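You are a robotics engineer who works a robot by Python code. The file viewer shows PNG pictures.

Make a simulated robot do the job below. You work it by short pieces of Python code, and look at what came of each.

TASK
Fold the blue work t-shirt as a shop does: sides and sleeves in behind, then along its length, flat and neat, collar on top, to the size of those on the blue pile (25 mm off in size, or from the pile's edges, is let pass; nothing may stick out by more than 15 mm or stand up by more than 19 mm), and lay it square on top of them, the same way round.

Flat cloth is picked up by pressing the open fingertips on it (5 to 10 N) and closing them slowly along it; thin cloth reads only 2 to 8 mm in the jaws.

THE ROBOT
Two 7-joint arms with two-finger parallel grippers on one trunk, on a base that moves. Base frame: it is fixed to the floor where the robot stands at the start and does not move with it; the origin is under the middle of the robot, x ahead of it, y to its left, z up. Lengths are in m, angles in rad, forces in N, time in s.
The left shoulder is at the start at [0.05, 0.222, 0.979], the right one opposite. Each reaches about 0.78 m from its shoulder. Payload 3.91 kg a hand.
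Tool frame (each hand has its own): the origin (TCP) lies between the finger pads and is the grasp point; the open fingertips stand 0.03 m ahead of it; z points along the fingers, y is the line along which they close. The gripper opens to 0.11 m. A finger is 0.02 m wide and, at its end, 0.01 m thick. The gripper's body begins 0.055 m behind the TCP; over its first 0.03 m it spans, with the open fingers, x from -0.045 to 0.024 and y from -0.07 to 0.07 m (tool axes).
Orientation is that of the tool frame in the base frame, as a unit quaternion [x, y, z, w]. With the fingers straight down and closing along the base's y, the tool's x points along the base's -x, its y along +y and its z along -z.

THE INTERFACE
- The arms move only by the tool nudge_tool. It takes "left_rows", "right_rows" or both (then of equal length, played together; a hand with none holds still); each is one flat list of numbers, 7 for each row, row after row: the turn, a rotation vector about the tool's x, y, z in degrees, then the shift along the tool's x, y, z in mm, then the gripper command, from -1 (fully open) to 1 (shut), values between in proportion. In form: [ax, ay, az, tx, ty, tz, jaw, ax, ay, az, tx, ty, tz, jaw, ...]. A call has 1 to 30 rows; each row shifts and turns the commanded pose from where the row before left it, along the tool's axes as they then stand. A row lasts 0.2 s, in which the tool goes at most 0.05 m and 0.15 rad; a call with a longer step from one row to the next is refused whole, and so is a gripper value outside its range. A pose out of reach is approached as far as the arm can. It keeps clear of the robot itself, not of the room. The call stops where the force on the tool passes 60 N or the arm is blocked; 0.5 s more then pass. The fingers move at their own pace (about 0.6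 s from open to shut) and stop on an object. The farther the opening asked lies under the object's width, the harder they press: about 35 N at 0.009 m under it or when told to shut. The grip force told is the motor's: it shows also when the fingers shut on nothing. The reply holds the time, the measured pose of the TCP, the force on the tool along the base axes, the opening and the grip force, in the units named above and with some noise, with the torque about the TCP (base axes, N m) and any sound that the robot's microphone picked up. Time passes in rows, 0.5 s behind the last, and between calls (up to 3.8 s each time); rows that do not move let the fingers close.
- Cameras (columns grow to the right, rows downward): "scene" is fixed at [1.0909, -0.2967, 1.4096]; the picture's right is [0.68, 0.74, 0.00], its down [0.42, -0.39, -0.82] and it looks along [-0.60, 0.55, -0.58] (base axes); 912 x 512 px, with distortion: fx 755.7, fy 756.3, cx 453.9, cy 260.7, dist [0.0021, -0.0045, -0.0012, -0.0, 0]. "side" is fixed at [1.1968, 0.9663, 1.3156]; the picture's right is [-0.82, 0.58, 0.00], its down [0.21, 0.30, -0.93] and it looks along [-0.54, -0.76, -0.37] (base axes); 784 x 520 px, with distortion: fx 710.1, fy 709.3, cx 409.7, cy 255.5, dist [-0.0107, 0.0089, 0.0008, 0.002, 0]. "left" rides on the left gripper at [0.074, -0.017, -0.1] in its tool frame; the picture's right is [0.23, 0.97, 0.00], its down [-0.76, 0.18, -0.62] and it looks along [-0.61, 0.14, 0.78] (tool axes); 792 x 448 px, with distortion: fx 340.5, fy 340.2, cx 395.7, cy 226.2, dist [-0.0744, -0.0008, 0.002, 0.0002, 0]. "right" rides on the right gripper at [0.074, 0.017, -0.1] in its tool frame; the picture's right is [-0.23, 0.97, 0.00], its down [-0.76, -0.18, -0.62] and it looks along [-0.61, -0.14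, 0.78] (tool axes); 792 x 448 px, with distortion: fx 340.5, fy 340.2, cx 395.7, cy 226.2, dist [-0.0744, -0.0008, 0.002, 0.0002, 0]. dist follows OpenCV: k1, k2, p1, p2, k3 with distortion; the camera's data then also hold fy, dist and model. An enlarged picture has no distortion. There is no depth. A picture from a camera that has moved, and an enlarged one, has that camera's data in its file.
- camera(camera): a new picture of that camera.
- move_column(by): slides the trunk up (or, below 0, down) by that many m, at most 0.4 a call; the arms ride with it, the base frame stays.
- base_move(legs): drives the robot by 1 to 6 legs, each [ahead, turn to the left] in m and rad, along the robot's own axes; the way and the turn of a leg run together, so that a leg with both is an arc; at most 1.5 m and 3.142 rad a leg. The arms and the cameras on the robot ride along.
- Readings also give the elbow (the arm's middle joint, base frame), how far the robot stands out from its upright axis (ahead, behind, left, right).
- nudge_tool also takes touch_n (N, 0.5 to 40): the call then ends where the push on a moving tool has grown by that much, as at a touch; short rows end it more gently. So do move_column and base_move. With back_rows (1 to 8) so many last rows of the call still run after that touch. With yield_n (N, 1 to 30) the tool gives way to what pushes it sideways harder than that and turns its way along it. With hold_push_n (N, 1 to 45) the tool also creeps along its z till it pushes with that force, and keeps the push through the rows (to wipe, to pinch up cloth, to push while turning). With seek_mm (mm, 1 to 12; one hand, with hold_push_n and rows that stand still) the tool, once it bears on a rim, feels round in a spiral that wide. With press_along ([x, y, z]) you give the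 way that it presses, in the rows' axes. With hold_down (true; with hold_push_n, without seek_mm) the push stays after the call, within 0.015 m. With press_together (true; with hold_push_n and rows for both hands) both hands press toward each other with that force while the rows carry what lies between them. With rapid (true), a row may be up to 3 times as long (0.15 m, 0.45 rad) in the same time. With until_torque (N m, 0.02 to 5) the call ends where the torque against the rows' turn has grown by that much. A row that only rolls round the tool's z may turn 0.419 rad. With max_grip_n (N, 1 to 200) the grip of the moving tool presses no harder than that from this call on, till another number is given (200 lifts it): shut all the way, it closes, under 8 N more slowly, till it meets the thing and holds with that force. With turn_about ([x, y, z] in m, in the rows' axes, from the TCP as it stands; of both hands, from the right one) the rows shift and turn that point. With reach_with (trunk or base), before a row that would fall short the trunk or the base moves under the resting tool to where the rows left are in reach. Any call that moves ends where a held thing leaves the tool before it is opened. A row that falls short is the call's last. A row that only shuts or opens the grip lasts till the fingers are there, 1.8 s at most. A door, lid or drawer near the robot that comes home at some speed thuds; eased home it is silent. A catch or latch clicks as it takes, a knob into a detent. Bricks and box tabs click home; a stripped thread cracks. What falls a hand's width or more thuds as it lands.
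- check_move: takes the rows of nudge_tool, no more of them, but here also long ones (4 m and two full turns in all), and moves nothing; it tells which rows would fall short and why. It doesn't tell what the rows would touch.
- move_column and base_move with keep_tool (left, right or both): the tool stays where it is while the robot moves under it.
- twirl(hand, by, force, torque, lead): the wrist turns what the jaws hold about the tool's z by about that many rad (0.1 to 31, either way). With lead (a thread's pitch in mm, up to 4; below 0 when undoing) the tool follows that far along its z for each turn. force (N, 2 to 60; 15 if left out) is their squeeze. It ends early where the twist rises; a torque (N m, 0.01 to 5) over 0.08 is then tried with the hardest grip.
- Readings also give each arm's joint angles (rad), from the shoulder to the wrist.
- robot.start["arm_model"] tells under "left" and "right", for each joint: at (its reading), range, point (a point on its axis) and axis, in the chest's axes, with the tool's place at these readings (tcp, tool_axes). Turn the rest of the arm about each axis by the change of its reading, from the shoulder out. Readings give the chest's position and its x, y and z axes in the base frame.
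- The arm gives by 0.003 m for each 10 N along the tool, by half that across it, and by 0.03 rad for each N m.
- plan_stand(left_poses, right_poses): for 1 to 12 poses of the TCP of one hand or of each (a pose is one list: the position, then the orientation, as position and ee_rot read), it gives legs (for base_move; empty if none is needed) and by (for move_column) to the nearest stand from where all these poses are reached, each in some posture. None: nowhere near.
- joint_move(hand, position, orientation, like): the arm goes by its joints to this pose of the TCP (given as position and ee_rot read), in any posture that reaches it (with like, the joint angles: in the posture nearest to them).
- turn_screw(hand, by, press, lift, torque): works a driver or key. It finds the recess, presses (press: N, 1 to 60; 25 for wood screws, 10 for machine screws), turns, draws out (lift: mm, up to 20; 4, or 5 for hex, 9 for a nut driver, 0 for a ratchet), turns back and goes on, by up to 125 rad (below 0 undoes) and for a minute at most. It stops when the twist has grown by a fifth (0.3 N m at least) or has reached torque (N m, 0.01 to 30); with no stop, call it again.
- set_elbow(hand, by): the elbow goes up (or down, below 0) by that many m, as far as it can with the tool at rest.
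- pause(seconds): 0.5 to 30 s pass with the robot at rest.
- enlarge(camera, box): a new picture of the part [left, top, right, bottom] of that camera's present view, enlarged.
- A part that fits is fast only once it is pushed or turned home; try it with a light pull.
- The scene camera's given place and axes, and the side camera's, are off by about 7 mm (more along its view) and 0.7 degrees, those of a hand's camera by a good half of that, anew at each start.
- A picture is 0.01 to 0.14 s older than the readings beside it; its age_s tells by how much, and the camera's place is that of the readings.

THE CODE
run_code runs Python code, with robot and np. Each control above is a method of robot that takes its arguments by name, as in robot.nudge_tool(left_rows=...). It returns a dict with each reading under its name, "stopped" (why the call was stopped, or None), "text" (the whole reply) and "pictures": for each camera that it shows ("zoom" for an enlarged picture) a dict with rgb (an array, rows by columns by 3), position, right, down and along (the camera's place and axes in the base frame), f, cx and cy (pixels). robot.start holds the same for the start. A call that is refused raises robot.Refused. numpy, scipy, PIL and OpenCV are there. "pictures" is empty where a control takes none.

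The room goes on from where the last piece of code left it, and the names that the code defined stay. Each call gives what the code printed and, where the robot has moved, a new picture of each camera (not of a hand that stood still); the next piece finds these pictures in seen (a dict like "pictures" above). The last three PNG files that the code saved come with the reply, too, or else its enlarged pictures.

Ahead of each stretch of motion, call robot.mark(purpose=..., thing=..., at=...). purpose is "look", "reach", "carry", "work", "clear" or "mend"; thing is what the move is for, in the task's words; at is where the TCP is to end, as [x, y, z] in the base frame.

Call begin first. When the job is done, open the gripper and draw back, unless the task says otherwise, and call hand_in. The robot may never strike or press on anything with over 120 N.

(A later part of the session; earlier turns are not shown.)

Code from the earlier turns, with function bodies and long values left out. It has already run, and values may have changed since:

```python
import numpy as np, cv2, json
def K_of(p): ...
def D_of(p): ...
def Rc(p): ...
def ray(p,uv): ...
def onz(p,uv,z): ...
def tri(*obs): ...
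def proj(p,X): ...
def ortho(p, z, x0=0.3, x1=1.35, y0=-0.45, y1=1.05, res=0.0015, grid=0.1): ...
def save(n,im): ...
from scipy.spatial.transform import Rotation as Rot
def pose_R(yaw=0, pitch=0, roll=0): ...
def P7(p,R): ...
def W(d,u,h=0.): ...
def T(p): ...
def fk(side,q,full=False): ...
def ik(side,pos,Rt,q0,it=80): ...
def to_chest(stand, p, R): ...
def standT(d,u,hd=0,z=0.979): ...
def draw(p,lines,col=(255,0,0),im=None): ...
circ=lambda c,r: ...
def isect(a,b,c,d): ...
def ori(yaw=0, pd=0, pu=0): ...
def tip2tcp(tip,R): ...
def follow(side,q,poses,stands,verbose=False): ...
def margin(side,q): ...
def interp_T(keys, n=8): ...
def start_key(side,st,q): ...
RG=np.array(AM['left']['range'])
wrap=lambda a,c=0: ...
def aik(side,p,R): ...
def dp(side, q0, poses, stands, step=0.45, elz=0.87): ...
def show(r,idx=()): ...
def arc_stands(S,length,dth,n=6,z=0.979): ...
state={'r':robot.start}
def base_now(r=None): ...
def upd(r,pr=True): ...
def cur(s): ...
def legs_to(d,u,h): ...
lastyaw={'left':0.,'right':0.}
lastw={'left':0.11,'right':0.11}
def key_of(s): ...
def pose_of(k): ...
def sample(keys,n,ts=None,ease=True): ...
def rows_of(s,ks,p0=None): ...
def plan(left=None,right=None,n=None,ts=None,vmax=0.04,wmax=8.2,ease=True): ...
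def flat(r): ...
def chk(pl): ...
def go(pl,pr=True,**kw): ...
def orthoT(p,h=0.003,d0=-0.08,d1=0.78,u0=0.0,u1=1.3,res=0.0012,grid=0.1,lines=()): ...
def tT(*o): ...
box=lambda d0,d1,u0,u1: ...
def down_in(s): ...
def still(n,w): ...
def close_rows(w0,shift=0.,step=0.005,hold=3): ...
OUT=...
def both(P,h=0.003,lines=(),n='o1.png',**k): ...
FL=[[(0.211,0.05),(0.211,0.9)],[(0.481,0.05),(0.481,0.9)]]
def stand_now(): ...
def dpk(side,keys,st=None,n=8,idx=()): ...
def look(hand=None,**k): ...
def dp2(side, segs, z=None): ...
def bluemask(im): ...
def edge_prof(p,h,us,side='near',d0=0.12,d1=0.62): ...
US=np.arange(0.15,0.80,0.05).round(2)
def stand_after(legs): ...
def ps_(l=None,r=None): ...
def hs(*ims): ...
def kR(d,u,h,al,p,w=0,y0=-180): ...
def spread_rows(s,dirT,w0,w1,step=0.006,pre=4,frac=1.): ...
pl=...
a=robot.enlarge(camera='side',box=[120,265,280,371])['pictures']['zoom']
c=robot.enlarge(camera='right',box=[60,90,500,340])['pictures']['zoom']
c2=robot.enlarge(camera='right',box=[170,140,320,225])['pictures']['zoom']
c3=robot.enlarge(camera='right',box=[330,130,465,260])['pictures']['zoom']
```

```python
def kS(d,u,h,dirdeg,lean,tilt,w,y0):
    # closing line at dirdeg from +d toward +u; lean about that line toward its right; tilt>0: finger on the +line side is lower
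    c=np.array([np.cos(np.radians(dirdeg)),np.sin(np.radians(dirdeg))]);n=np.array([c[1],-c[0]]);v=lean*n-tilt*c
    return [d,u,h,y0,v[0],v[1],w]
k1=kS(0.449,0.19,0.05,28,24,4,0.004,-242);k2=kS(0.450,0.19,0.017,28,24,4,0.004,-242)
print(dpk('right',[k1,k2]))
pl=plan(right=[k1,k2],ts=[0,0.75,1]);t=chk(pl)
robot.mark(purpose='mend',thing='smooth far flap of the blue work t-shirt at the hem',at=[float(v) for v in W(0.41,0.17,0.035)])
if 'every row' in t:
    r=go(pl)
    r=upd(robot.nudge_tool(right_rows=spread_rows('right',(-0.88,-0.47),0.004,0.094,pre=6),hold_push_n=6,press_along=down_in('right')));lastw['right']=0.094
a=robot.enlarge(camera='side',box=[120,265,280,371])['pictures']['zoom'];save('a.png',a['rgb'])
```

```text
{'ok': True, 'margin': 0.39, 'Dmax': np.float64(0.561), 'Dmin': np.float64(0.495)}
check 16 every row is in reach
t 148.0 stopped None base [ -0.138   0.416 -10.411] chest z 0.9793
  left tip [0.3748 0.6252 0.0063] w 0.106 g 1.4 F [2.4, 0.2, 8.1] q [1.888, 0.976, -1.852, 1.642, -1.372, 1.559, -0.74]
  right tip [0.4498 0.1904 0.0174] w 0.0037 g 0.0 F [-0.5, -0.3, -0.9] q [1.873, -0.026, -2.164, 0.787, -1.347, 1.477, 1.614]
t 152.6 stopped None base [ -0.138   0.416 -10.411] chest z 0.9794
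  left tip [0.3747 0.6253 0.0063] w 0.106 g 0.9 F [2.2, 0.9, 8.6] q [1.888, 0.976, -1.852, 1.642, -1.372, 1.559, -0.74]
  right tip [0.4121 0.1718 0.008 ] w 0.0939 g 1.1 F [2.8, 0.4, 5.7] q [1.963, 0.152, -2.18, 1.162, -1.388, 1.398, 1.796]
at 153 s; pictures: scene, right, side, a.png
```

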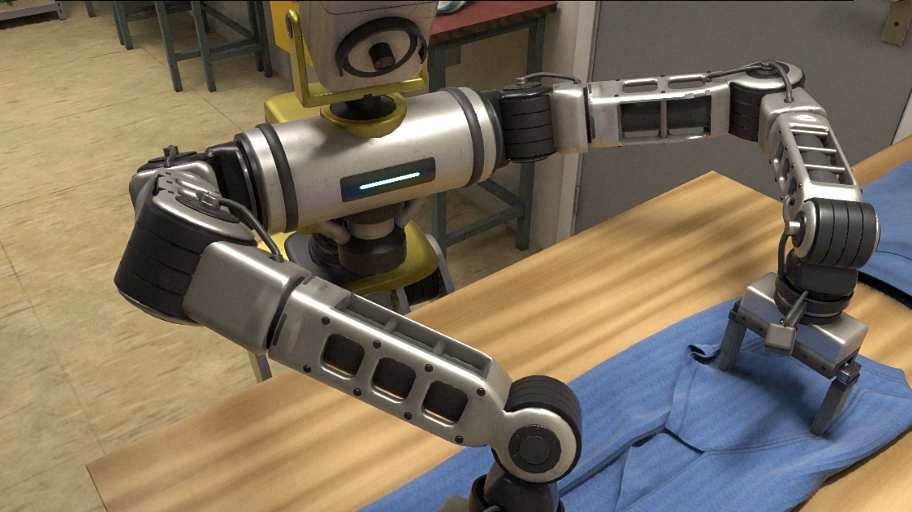

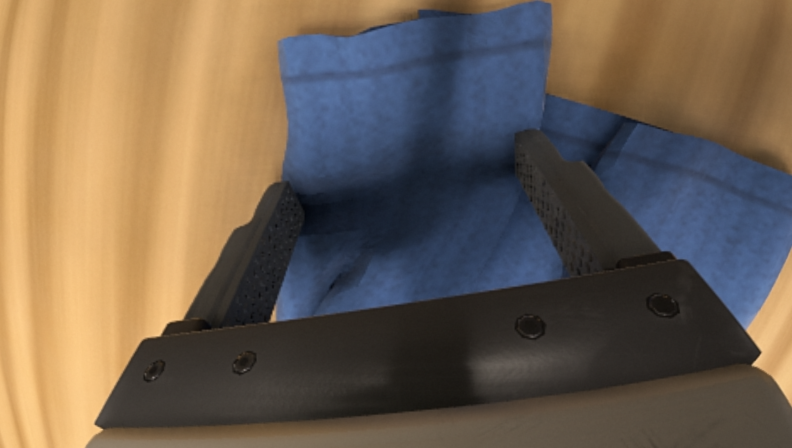

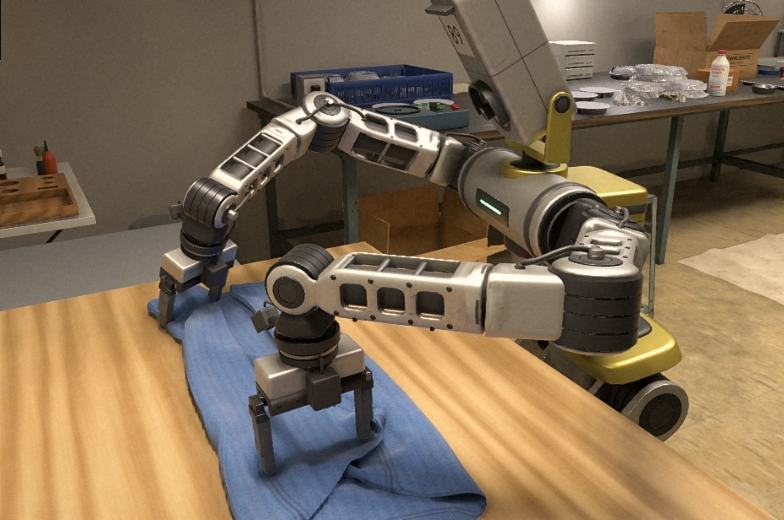

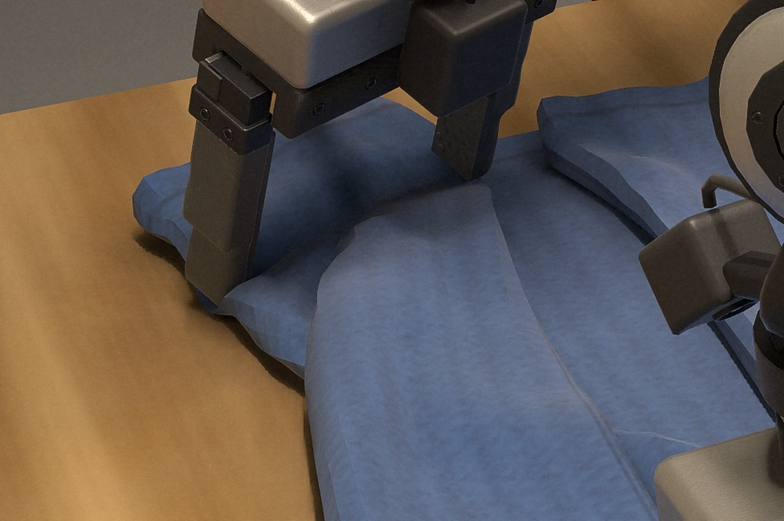

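```python
P22=dict(seen)
save('o1.png',orthoT(P22['right'],0.008,d0=0.2,d1=0.52,u0=0.06,u1=0.36,res=0.0005,grid=0.02,lines=FL))
both(P22,h=0.008,lines=[OUT]+FL,d0=0.15,d1=0.6,n='o2.png')
print(edge_prof(P22['side'],0.012,US,'far',d0=0.4),edge_prof(P22['scene'],0.01,US))
c2=robot.enlarge(camera='right',box=[260,200,480,325])['pictures']['zoom'];save('c.png',c2['rgb'])
```

```text
[0.467, None, 0.454, None, 0.456, 0.465, 0.469, 0.471, 0.473, 0.477, 0.484, None, None] [None, 0.223, 0.225, 0.225, None, None, None, 0.22, 0.221, 0.223, 0.226, 0.232, None]
at 153 s; pictures: o1.png, o2.png, c.png
```

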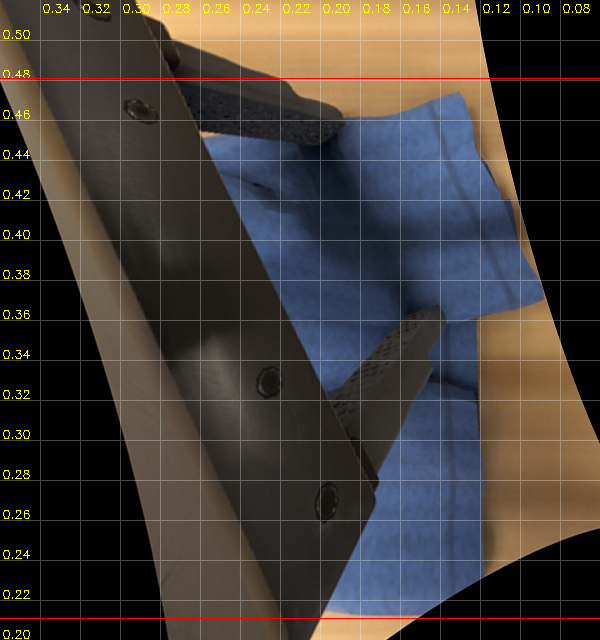

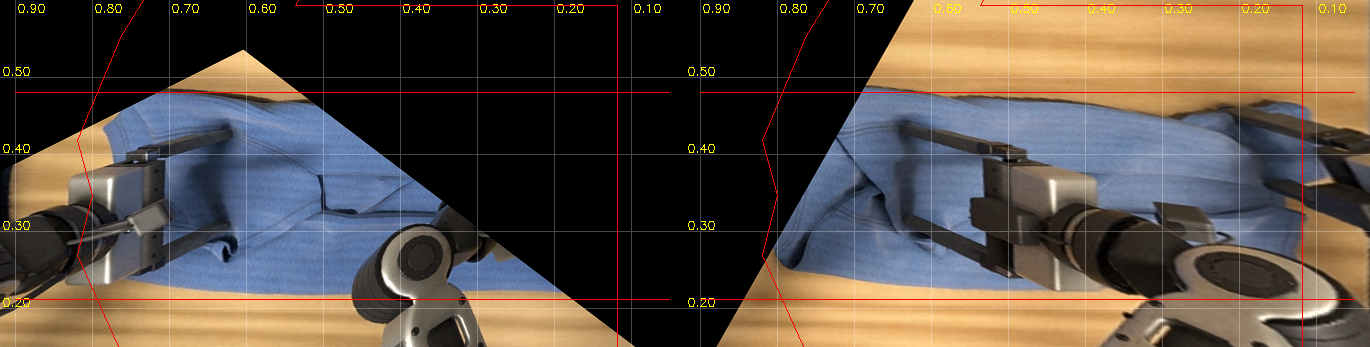

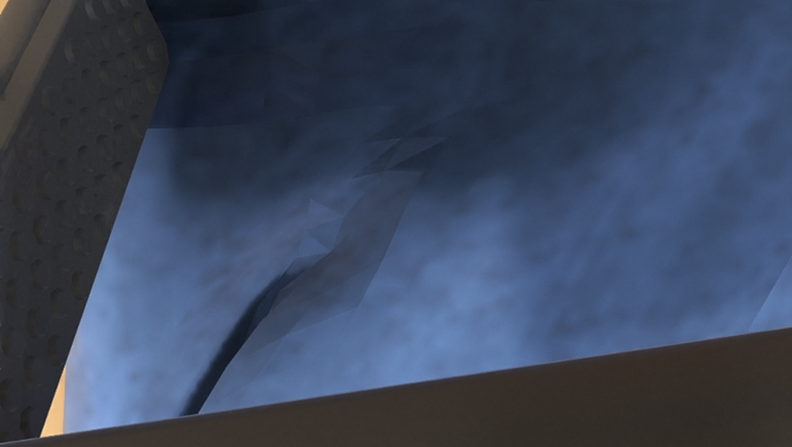

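```python
robot.mark(purpose='mend',thing='ease far fold of the blue work t-shirt out to the width of the pile',at=[float(v) for v in W(0.367,0.256,0.035)])
kr=[kS(0.41,0.175,0.035,28,20,3,0.094,-242),kS(0.365,0.235,0.04,22,6,0,0.075,-248),kS(0.349,0.249,0.011,20,0,0,0.07,-250)]
kl=[[0.374,0.625,0.028,90,-3,0,0.106],[0.345,0.62,0.034,95,-3,0,0.03],[0.333,0.617,0.013,98,-3,-0.4,0.004]]
pl=plan(left=kl,right=kr,n=12,ts=[0,0.25,0.7,1]);t=chk(pl)
if 'every row' in t:
    r=go(pl)
    lr=spread_rows('left',(-1,0),0.004,0.076,pre=6);n=len(lr)//7
    rr=spread_rows('right',(1,0.36),0.07,0.11,step=0.04/(n-6),pre=6);assert len(rr)==len(lr)
    r=upd(robot.nudge_tool(left_rows=lr,right_rows=rr,hold_push_n=6));lastw.update(left=0.076,right=0.11)
P23=look(['left','right'])
print(edge_prof(P23['side'],0.012,US,'far',d0=0.4),edge_prof(P23['scene'],0.01,US))
both(P23,h=0.008,lines=[OUT]+FL,d0=0.15,d1=0.6,n='o2.png')
```

```text
check 12 every row is in reach
t 155.7 stopped None base [ -0.138   0.416 -10.411] chest z 0.9793
  left tip [0.3305 0.6178 0.0099] w 0.004 g 0.1 F [0.6, -0.1, 1.1] q [1.908, 1.033, -1.836, 1.799, -1.333, 1.604, -0.506]
  right tip [0.3469 0.2476 0.0074] w 0.0688 g 0.6 F [-0.1, 0.1, 1.6] q [1.95, 0.291, -2.004, 1.342, -1.127, 1.382, 1.963]
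t 160.1 stopped None base [ -0.138   0.416 -10.411] chest z 0.9793
  left tip [0.2954 0.6126 0.0083] w 0.076 g 0.2 F [1.1, 0.0, 4.8] q [1.916, 1.096, -1.82, 1.963, -1.347, 1.6, -0.4]
  right tip [0.3658 0.2539 0.0041] w 0.1094 g 0.1 F [-3.3, -1.2, 5.7] q [1.913, 0.23, -1.997, 1.22, -1.124, 1.4, 1.916]
[0.483, 0.479, None, None, 0.476, 0.479, 0.479, 0.476, None, 0.481, 0.486, None, None] [None, None, 0.235, None, None, None, None, 0.221, 0.221, 0.223, None, None, None]
at 160 s; pictures: scene, right, left, side, o2.png
```

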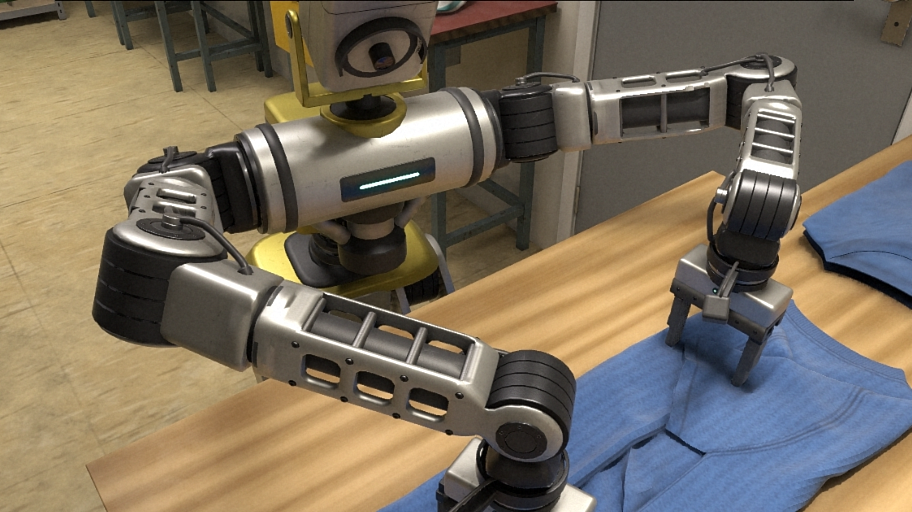

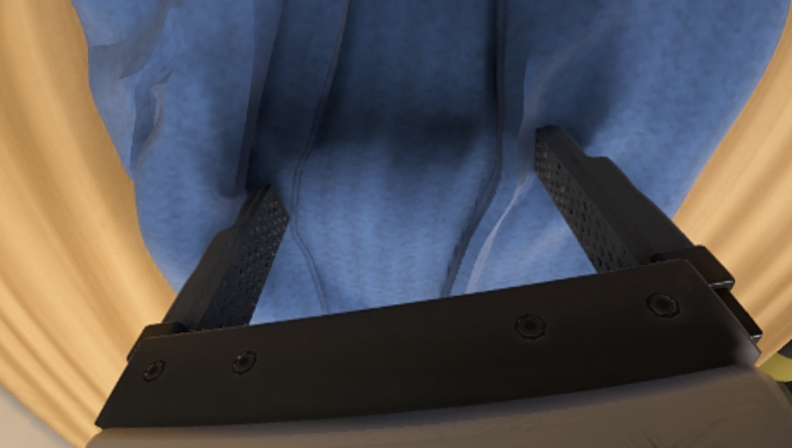

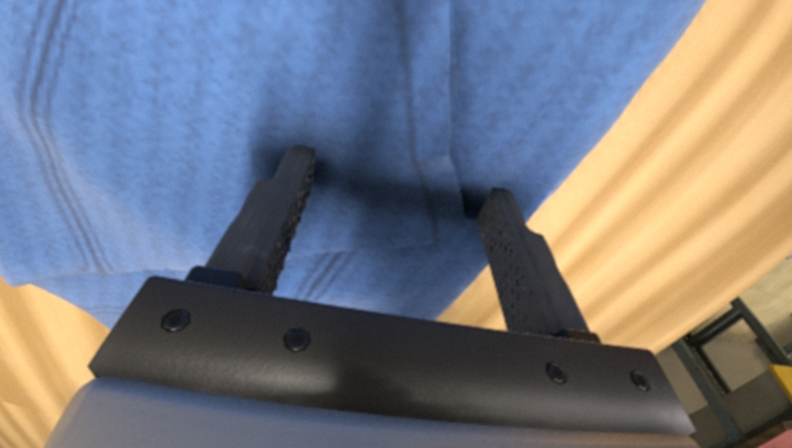

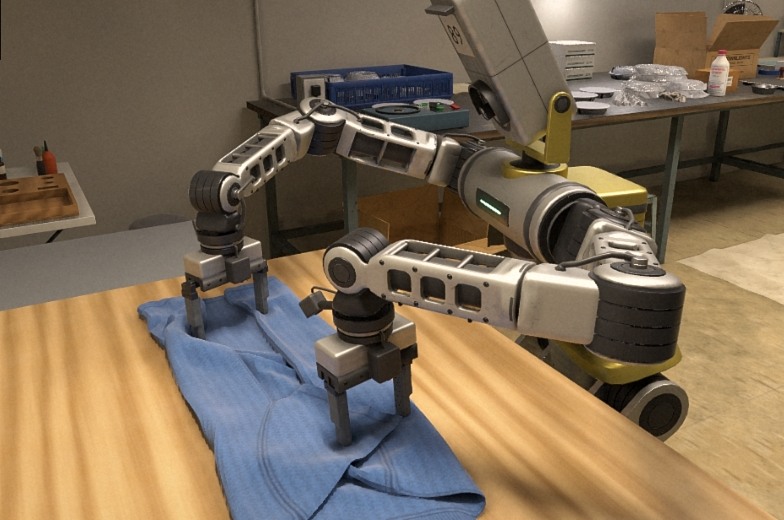

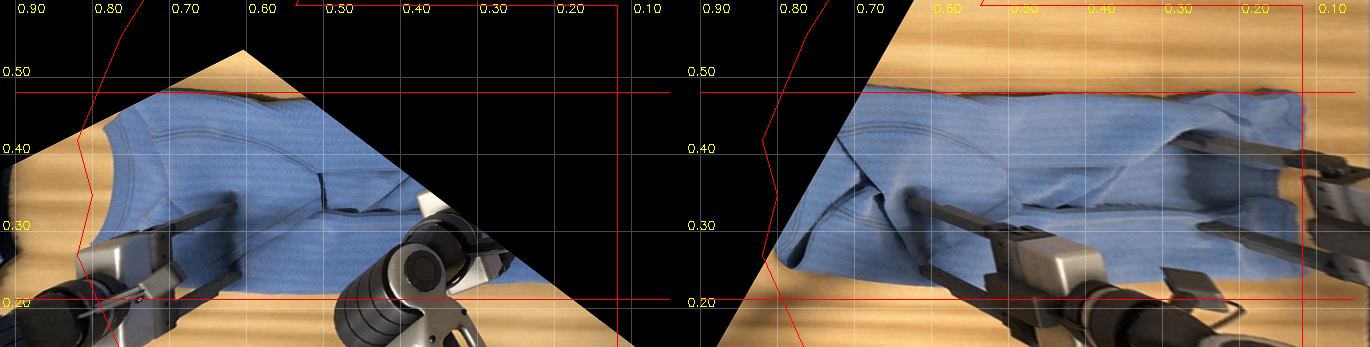

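```python
robot.mark(purpose='clear',thing='flaps of the blue work t-shirt',at=[float(v) for v in W(0.35,0.64,0.14)])
kl=[[0.297,0.613,0.04,97,-2,0,0.076],[0.35,0.64,0.12,90,4,12,0.07]]
kr=[kS(0.364,0.253,0.04,20,0,0,0.11,-248),[0.29,0.19,0.11,-205,16,0,0.07]]
pl=plan(left=kl,right=kr,ts=[0,0.3,1]);t=chk(pl)
if 'every row' in t: r=go(pl)
P24=look(['left','right'])
print(edge_prof(P24['side'],0.012,US,'far',d0=0.4),'\n',edge_prof(P24['scene'],0.01,US),'\n',edge_prof(P24['side'],0.01,US))
both(P24,h=0.008,lines=FL,d0=0.15,d1=0.6,n='o2.png')
save('o1.png',hs(orthoT(P24['left'],0.012,d0=0.15,d1=0.55,u0=0.52,u1=1.0,res=0.0007,grid=0.05,lines=FL),orthoT(P24['right'],0.008,d0=0.15,d1=0.55,u0=0.06,u1=0.54,res=0.0007,grid=0.05,lines=FL)))
```

```text
check 12 every row is in reach
t 163.2 stopped None base [ -0.138   0.416 -10.411] chest z 0.9783
  left tip [0.3504 0.6403 0.1174] w 0.0698 g 0.1 F [0.0, 0.8, -0.6] q [2.135, 0.927, -1.806, 1.719, -1.386, 1.873, -0.646]
  right tip [0.2908 0.1903 0.1073] w 0.0698 g 0.0 F [0.5, 1.1, 0.5] q [2.19, 0.7, -1.868, 1.854, -1.314, 1.396, 1.349]
[0.483, 0.478, None, None, 0.475, 0.478, 0.479, 0.476, None, 0.481, 0.486, None, None] 
 [None, None, 0.235, 0.233, 0.23, 0.226, 0.223, 0.221, 0.221, 0.222, 0.227, 0.233, 0.241] 
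 [0.385, None, 0.271, 0.239, 0.236, 0.232, 0.23, 0.228, 0.228, 0.23, 0.235, 0.241, 0.249]
at 163 s; pictures: scene, right, left, side, o2.png, o1.png
```

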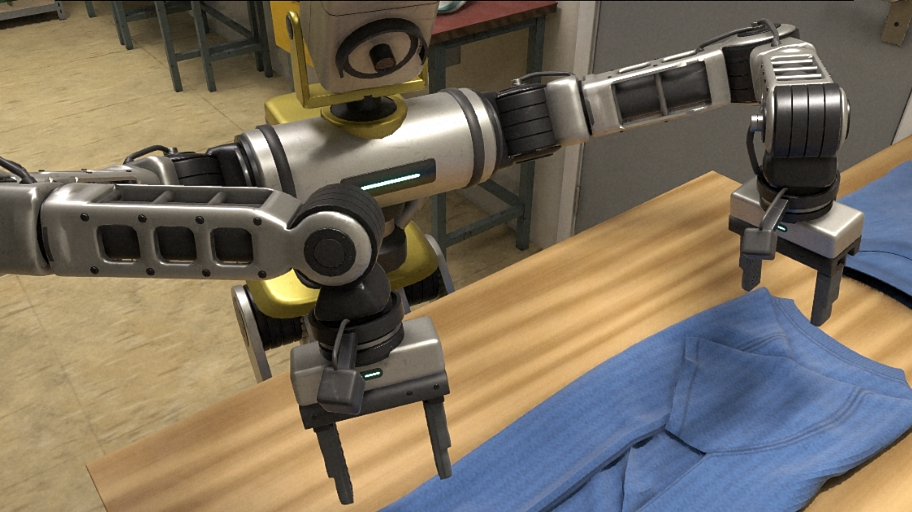

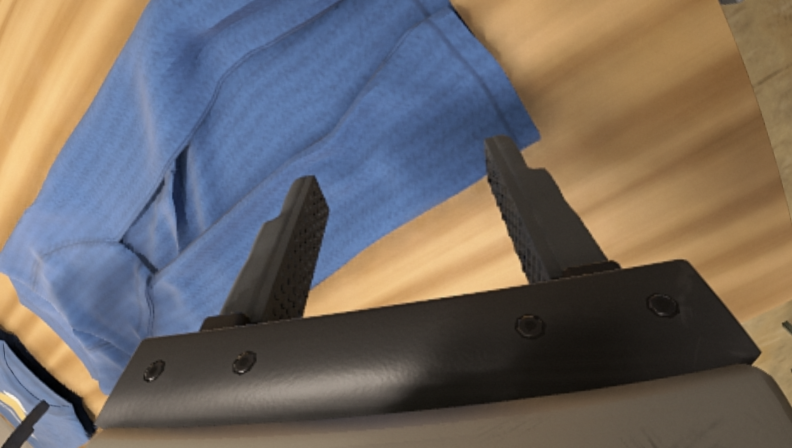

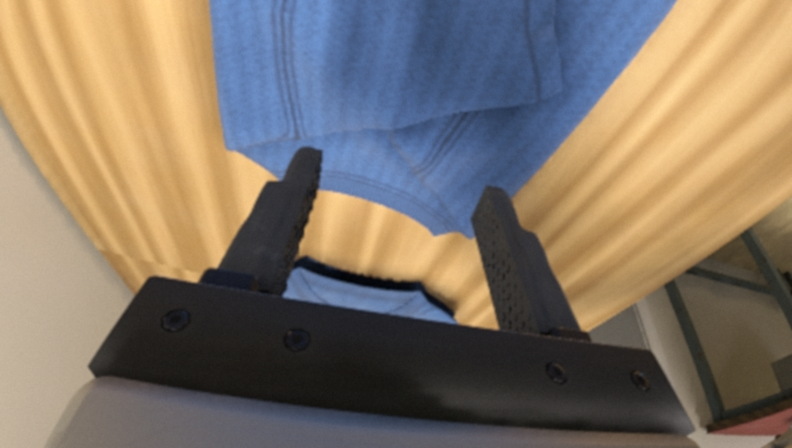

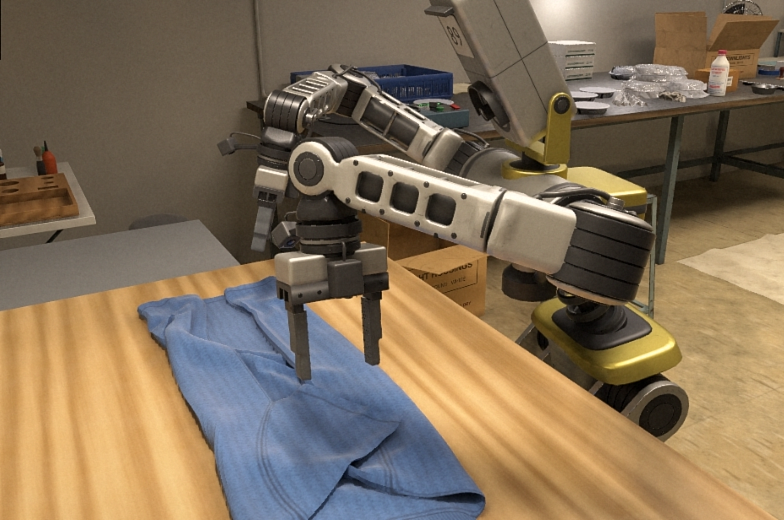

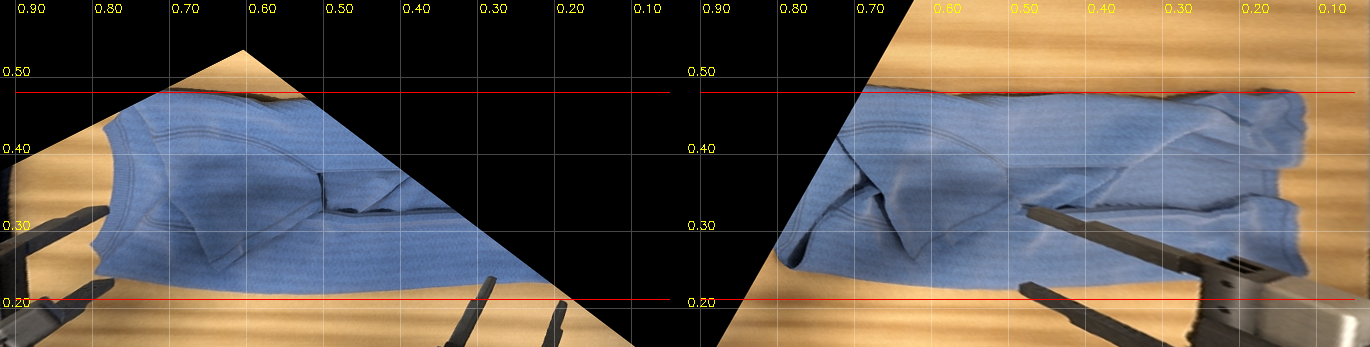

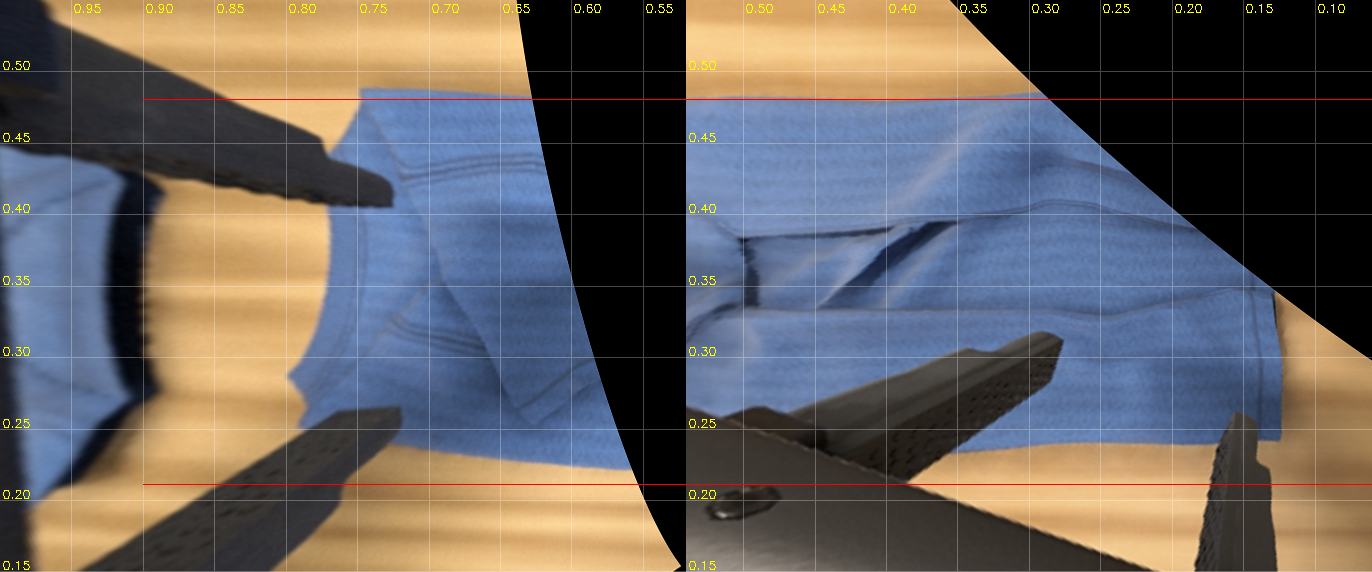

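```python
import inspect
P=look(['left','right'])
both(P,0.005,d0=0.1,d1=0.62,u0=0.03,u1=1.3,res=0.0013)
save('a.png',P['scene']['rgb']);save('b.png',P['side']['rgb'])
```

```text
at 163 s; pictures: o1.png, a.png, b.png
```

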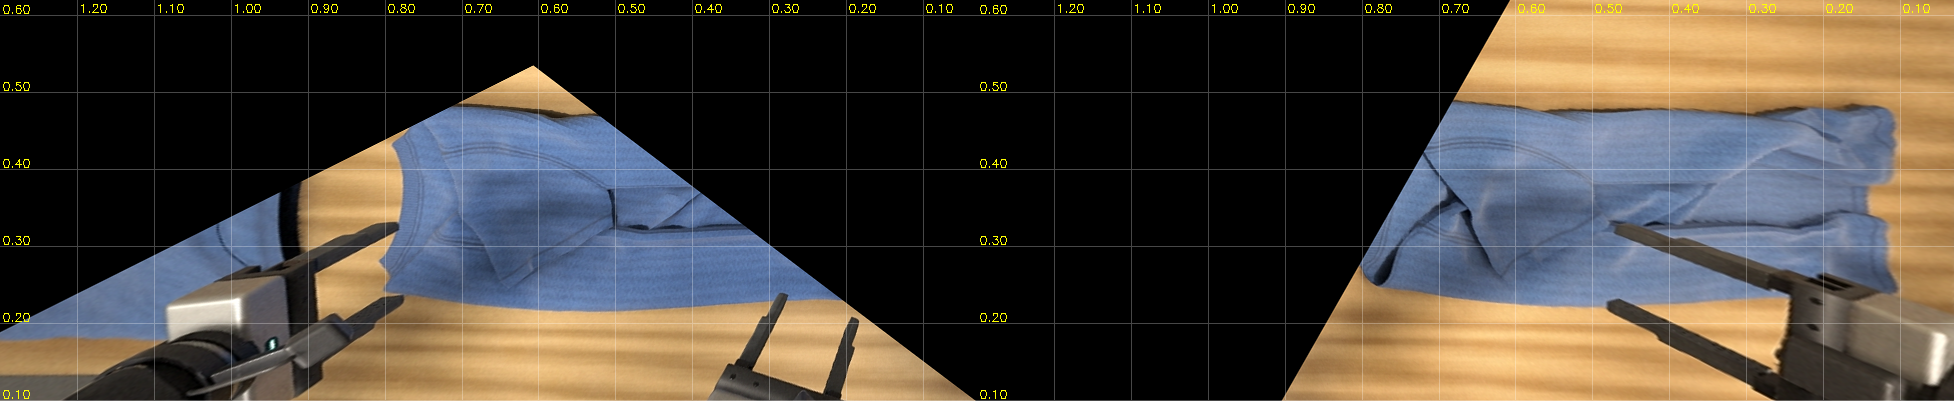

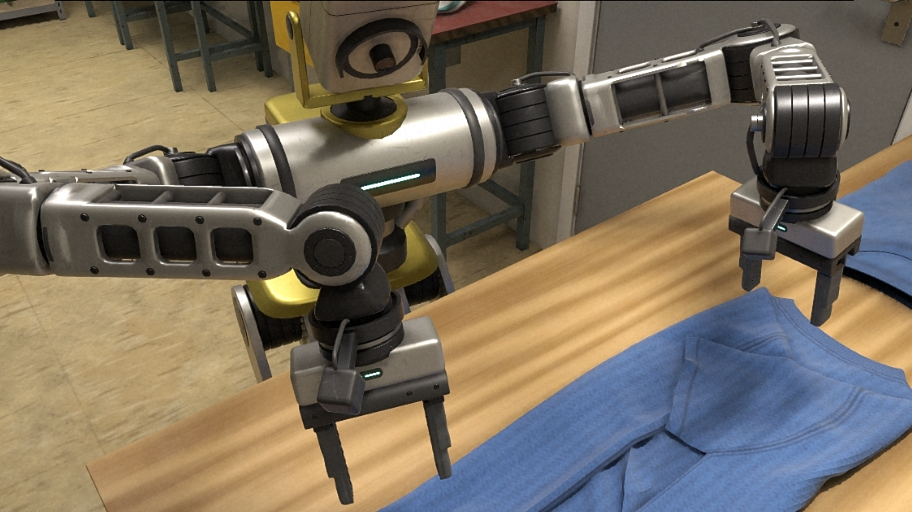

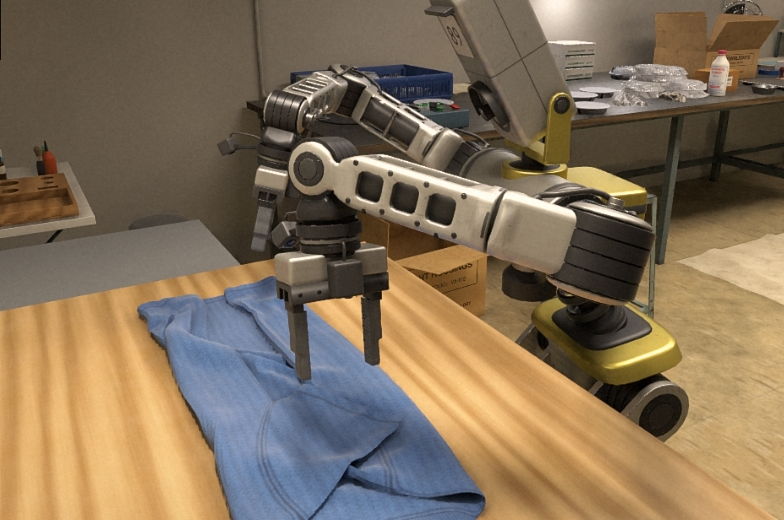

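```python
save('a.png',P['left']['rgb']);save('b.png',P['right']['rgb'])
save('c.png',np.vstack([orthoT(P['left'],0.005,d0=0.1,d1=0.62,u0=0.03,u1=1.3,res=0.001),orthoT(P['right'],0.005,d0=0.1,d1=0.62,u0=0.03,u1=1.3,res=0.001)]))
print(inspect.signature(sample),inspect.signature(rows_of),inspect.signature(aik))
```

```text
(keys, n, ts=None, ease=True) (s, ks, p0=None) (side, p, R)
at 163 s; pictures: a.png, b.png, c.png
```

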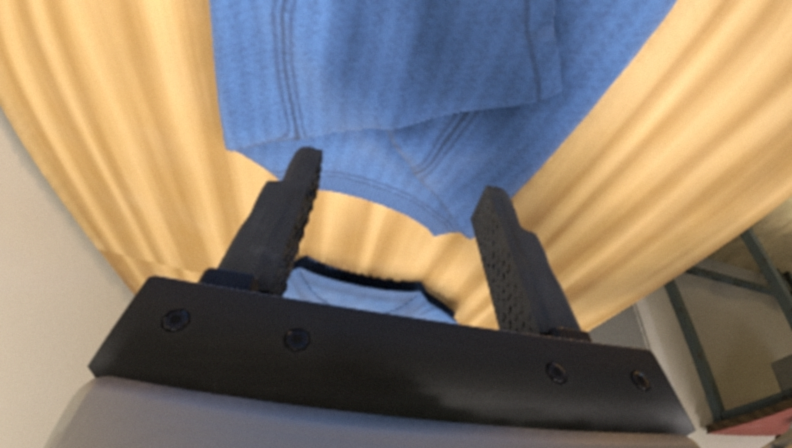

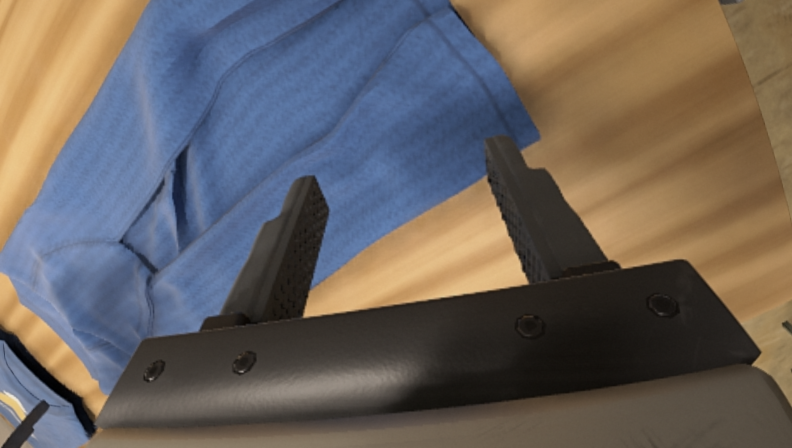

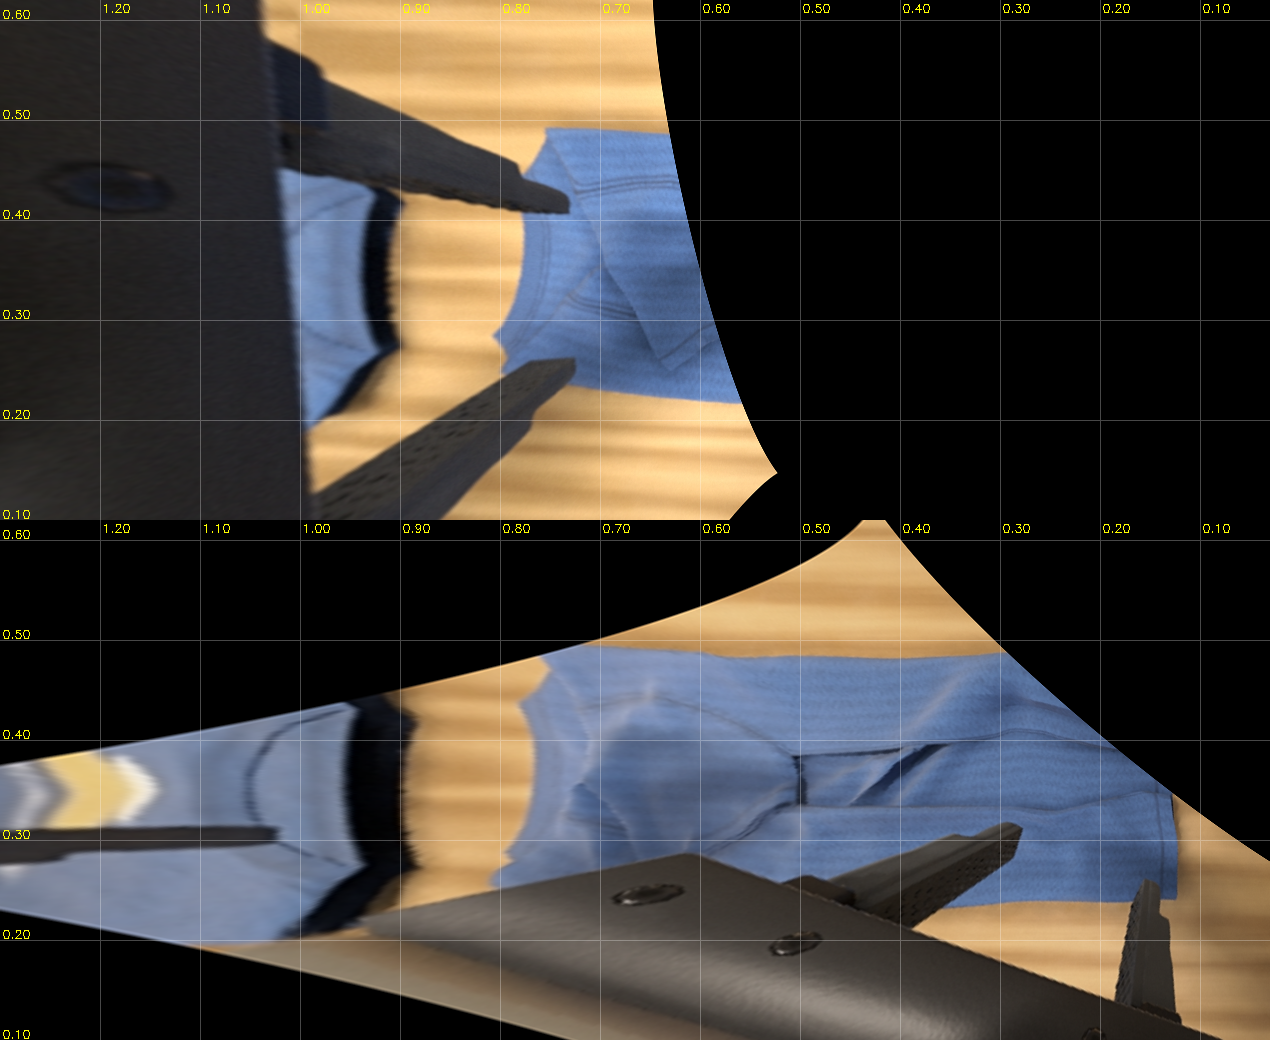

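```python
print(state['r']['text'][:1500])
b=base_now();print(b)
def segs_dp(side,segs,k0=None,st0=None,q0=None,idx=()):
    st=list(st0 or stand_now());k=np.array(key_of(side)[:6] if k0 is None else k0[:6],float);ps=[];ss=[];marks=[]
    for t,v in segs:
        if t=='arm':
            p=interp_T([k]+[x[:6] for x in v],6);ps+=p;ss+=[tuple(st)]*len(p);k=np.array(v[-1][:6],float)
        elif t=='turnride':
            R=ori(*k[3:6]);tip=W(*k[:3]);Rz=Rot.from_euler('z',v,degrees=True).as_matrix();c=np.array([st[0],st[1],0]);tip=c+Rz@(tip-c);st[2]+=np.radians(v)
            a=np.radians(v);k=np.r_[T(tip),k[3]+v,k[4]*np.cos(a)-k[5]*np.sin(a),k[4]*np.sin(a)+k[5]*np.cos(a)]
        elif t=='keep':
            for i in range(8):
                h=st[2]+np.radians(v[1])/16;st[0]+=v[0]/8*np.cos(h);st[1]+=v[0]/8*np.sin(h);st[2]+=np.radians(v[1])/8;ps+=interp_T([k,k],1);ss.append(tuple(st))
        marks.append(len(ps)-1)
    r=dp(side,state['r'][side+'_joint angles'] if q0 is None else q0,ps,ss);r['ps']=ps;r['ss']=ss;r['marks']=marks
    s=' '.join(str(v) for k_,v in r.items() if k_ in('ok','margin','Dmax','Dmin','at','why','D'))
    if r['ok']:
        mm=np.minimum(r['q']-RG[:,0],RG[:,1]-r['q']);i,j=np.unravel_index(mm.argmin(),mm.shape);s+=f' (i{i}/{len(ps)} j{j+1})'
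    r['s']=s;return r
for h1 in(-22,-28,-33):
  for h2 in(12,20):
    for pl_,pr_ in((25,20),(32,25)):
        L=[('turnride',h1-b[2]),('arm',[[0.45,0.15,0.05,180,pl_,0],[0.45,0.15,0.005,180,pl_,0],[0.45,0.43,0.23,180,pl_+8,0]]),('keep',(0,h2-h1)),('arm',[[0.45,0.70,0.02,180,pl_,0]])]
        Rr=[('turnride',h1-b[2]),('arm',[[0.27,0.15,0.05,-180,pr_,0],[0.27,0.15,0.005,-180,pr_,0],[0.27,0.43,0.23,-180,pr_+8,0]]),('keep',(0,h2-h1)),('arm',[[0.27,0.70,0.02,-180,pr_,5]])]
        print(h1,h2,pl_,pr_,'L',segs_dp('left',L)['s'],'| R',segs_dp('right',Rr)['s'])
```

```text
time_s: 163.2
left_position: [0.8718, 0.366, 0.9477]
left_ee_rot: [-0.668, 0.736, 0.048, 0.098]
left_contact_force: [0.0, 0.8, -0.6]
left_moment: [-0.12, 0.09, -0.09]
left_gripper_width: 0.0698
left_grasp_force: 0.1
left_joint angles: [2.135, 0.927, -1.806, 1.719, -1.386, 1.873, -0.646]
left_elbow: [0.703, 0.566, 1.078]
right_position: [0.7639, -0.0692, 0.9372]
right_ee_rot: [0.956, -0.259, 0.137, -0.02]
right_contact_force: [0.5, 1.1, 0.5]
right_moment: [-0.18, 0.13, 0.13]
right_gripper_width: 0.0698
right_grasp_force: 0.0
right_joint angles: [2.19, 0.7, -1.868, 1.854, -1.314, 1.396, 1.349]
right_elbow: [0.499, -0.258, 1.113]
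left joints allow a turn about the tool's z of: [2.269, -3.665]
right joints allow a turn about the tool's z of: [1.92, -4.363]
trunk travel left (down, up): [-0.221, 0.262]
robot x, y, heading: [0.3668, 0.1949, -0.277]
stands out: [0.51, 0.29, 0.52, 0.47]
chest position: [0.3704, 0.1949, 0.9783]
chest axes: [[0.961, -0.2767, 0.0001], [0.2767, 0.961, 0.0001], [-0.0001, 0.0, 1.0]]
stops so far: 1
[ -0.1378766    0.41566686 -10.41093093]
-22 12 25 20 L False 5 jump 0.586 | R True 0.01 0.531 0.371 (i31/32 j2)
-22 12 32 25 L True 0.16 0.57 0.423 (i5/32 j2) | R True 0.01 0.523 0.353 (i31/32 j2)
-22 20 25 20 L False 5 jump 0.586 | R True 0.21 0.505 0.369 (i31/32 j2)
-22 20 32 25 L True 0.04 0.57 0.423 (i25/32 j2) | R True 0.2 0.498 0.353 (i31/32 j2)
-28 12 25 20 L True 0.17 0.564 0.428 (i25/32 j2) | R True 0.01 0.531 0.387 (i31/32 j2)
-28 12 32 25 L True 0.27 0.548 0.404 (i25/32 j2) | R True 0.01 0.523 0.376 (i31/32 j2)
-28 20 25 20 L False 25 none 0.59 | R True 0.15 0.505 0.369 (i17/32 j2)
-28 20 32 25 L True 0.04 0.565 0.404 (i25/32 j2) | R True 0.19 0.498 0.355 (i17/32 j2)
-33 12 25 20 L True 0.17 0.564 0.413 (i25/32 j2) | R True 0.01 0.531 0.39 (i31/32 j2)
-33 12 32 25 L True 0.27 0.54 0.388 (i25/32 j2) | R True 0.01 0.523 0.377 (i31/32 j2)
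-33 20 25 20 L False 25 none 0.59 | R True 0.07 0.51 0.369 (i17/32 j2)
-33 20 32 25 L True 0.04 0.565 0.388 (i25/32 j2) | R True 0.11 0.498 0.355 (i17/32 j2)
at 163 s; pictures: none, as the robot has not moved
```

```python
robot.mark(purpose='reach',thing='hem of the blue t-shirt',at=[float(v) for v in W(0.44,0.145,0.03)])
r=upd(robot.base_move(legs=[[0,float(np.radians(-28-base_now()[2]))]],keep_tool='right'))
lastyaw['left']=72
print(key_of('left').round(3),key_of('right').round(3))
KL=[0.457,0.143,0.045,180,31,3.2,0.07];KR=[0.285,0.149,0.045,-180,27,3.2,0.07]
pl=plan(left=[[0.45,0.28,0.10,140,24,4,0.07],KL],right=[[0.287,0.165,0.08,-190,22,2,0.07],KR]);chk(pl)
```

```text
t 166.8 stopped stopped in leg 1: the robot was blocked (the scanner: something stands in the base's way); the commanded pose is now the measured one base [ -0.134   0.413 -16.312] chest z 0.9781
  left tip [0.3701 0.5923 0.1164] w 0.0698 g 0.1 F [0.6, 0.7, -0.7] q [2.128, 0.93, -1.801, 1.721, -1.389, 1.874, -0.649]
  right tip [0.2913 0.1905 0.1073] w 0.0698 g 0.0 F [-1.3, -0.7, -1.4] q [2.159, 0.559, -1.848, 1.751, -1.288, 1.363, 1.29]
[ 0.37   0.592  0.116 84.112  4.671 11.592  0.07 ] [   0.291    0.191    0.107 -204.857   15.687   -0.348    0.07 ]
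check 19 left hand would fall short: row 15, 16, 17, 19 (row 15: joint 2 at its end (1 is at the shoulder); short by 0.017 m and 0.07 rad; no clear posture reaches the last pose from here; it does with the base 0.2 m ahead and 0.0 to the left; it does with the tool turned by [-0.454, 0.052, -0.262] rad about the base axes; with reach_with the robot looks for a place from which the rows are in reach)
at 167 s; pictures: scene, left, side
```

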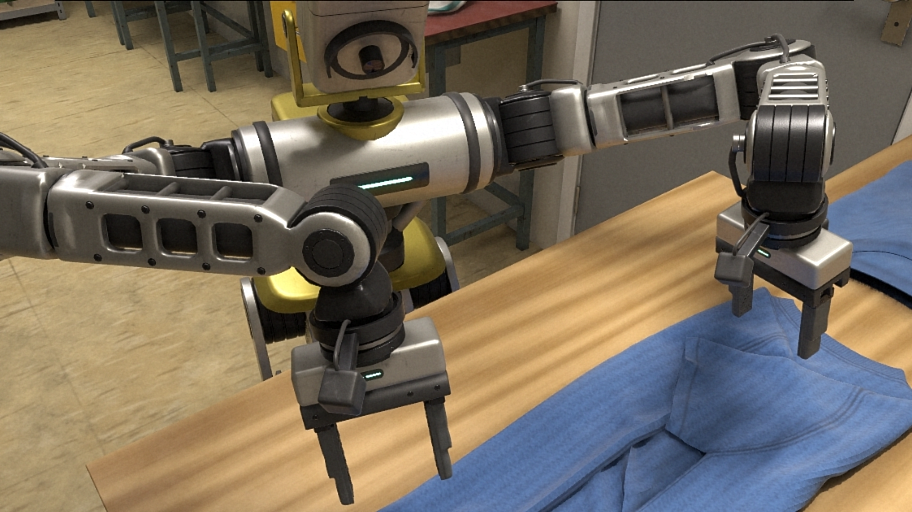

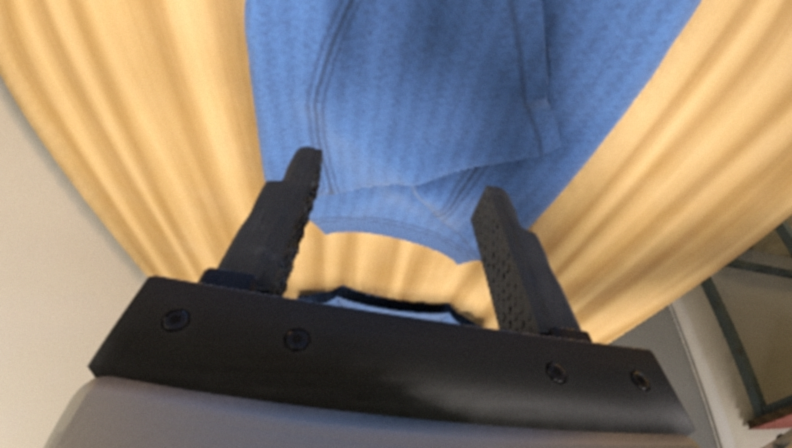

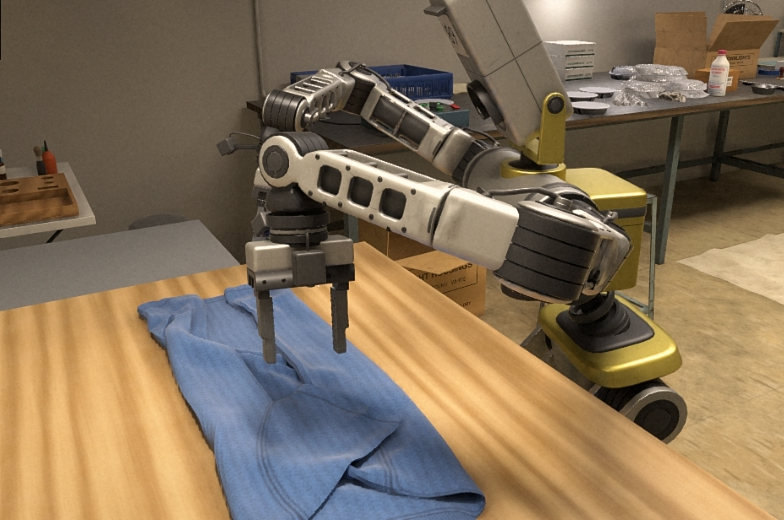

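```python
print(state['r']['text'][:300]);print(state['r']['stands out'],state['r']['robot x, y, heading'])
Z1=robot.enlarge(camera='scene',box=[200,120,560,400])['pictures']['zoom']
Z2=robot.enlarge(camera='side',box=[460,160,760,460])['pictures']['zoom']
save('a.png',Z1['rgb']);save('b.png',Z2['rgb'])
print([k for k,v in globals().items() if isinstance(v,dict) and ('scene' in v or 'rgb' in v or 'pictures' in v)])
```

```text
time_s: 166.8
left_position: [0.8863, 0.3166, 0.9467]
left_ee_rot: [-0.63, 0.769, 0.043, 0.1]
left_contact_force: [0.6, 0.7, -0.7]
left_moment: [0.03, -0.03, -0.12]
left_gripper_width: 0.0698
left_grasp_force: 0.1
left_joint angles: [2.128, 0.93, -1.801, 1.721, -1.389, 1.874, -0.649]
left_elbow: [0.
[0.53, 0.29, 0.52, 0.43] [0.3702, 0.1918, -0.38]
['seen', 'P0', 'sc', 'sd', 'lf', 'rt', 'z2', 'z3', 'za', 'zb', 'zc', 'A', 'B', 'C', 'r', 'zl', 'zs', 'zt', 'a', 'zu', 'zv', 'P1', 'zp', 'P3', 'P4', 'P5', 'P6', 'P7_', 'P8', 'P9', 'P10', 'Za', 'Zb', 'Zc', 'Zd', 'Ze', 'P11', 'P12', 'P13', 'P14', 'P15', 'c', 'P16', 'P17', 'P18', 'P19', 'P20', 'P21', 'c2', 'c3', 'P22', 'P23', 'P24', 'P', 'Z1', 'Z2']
at 167 s; pictures: a.png, b.png
```

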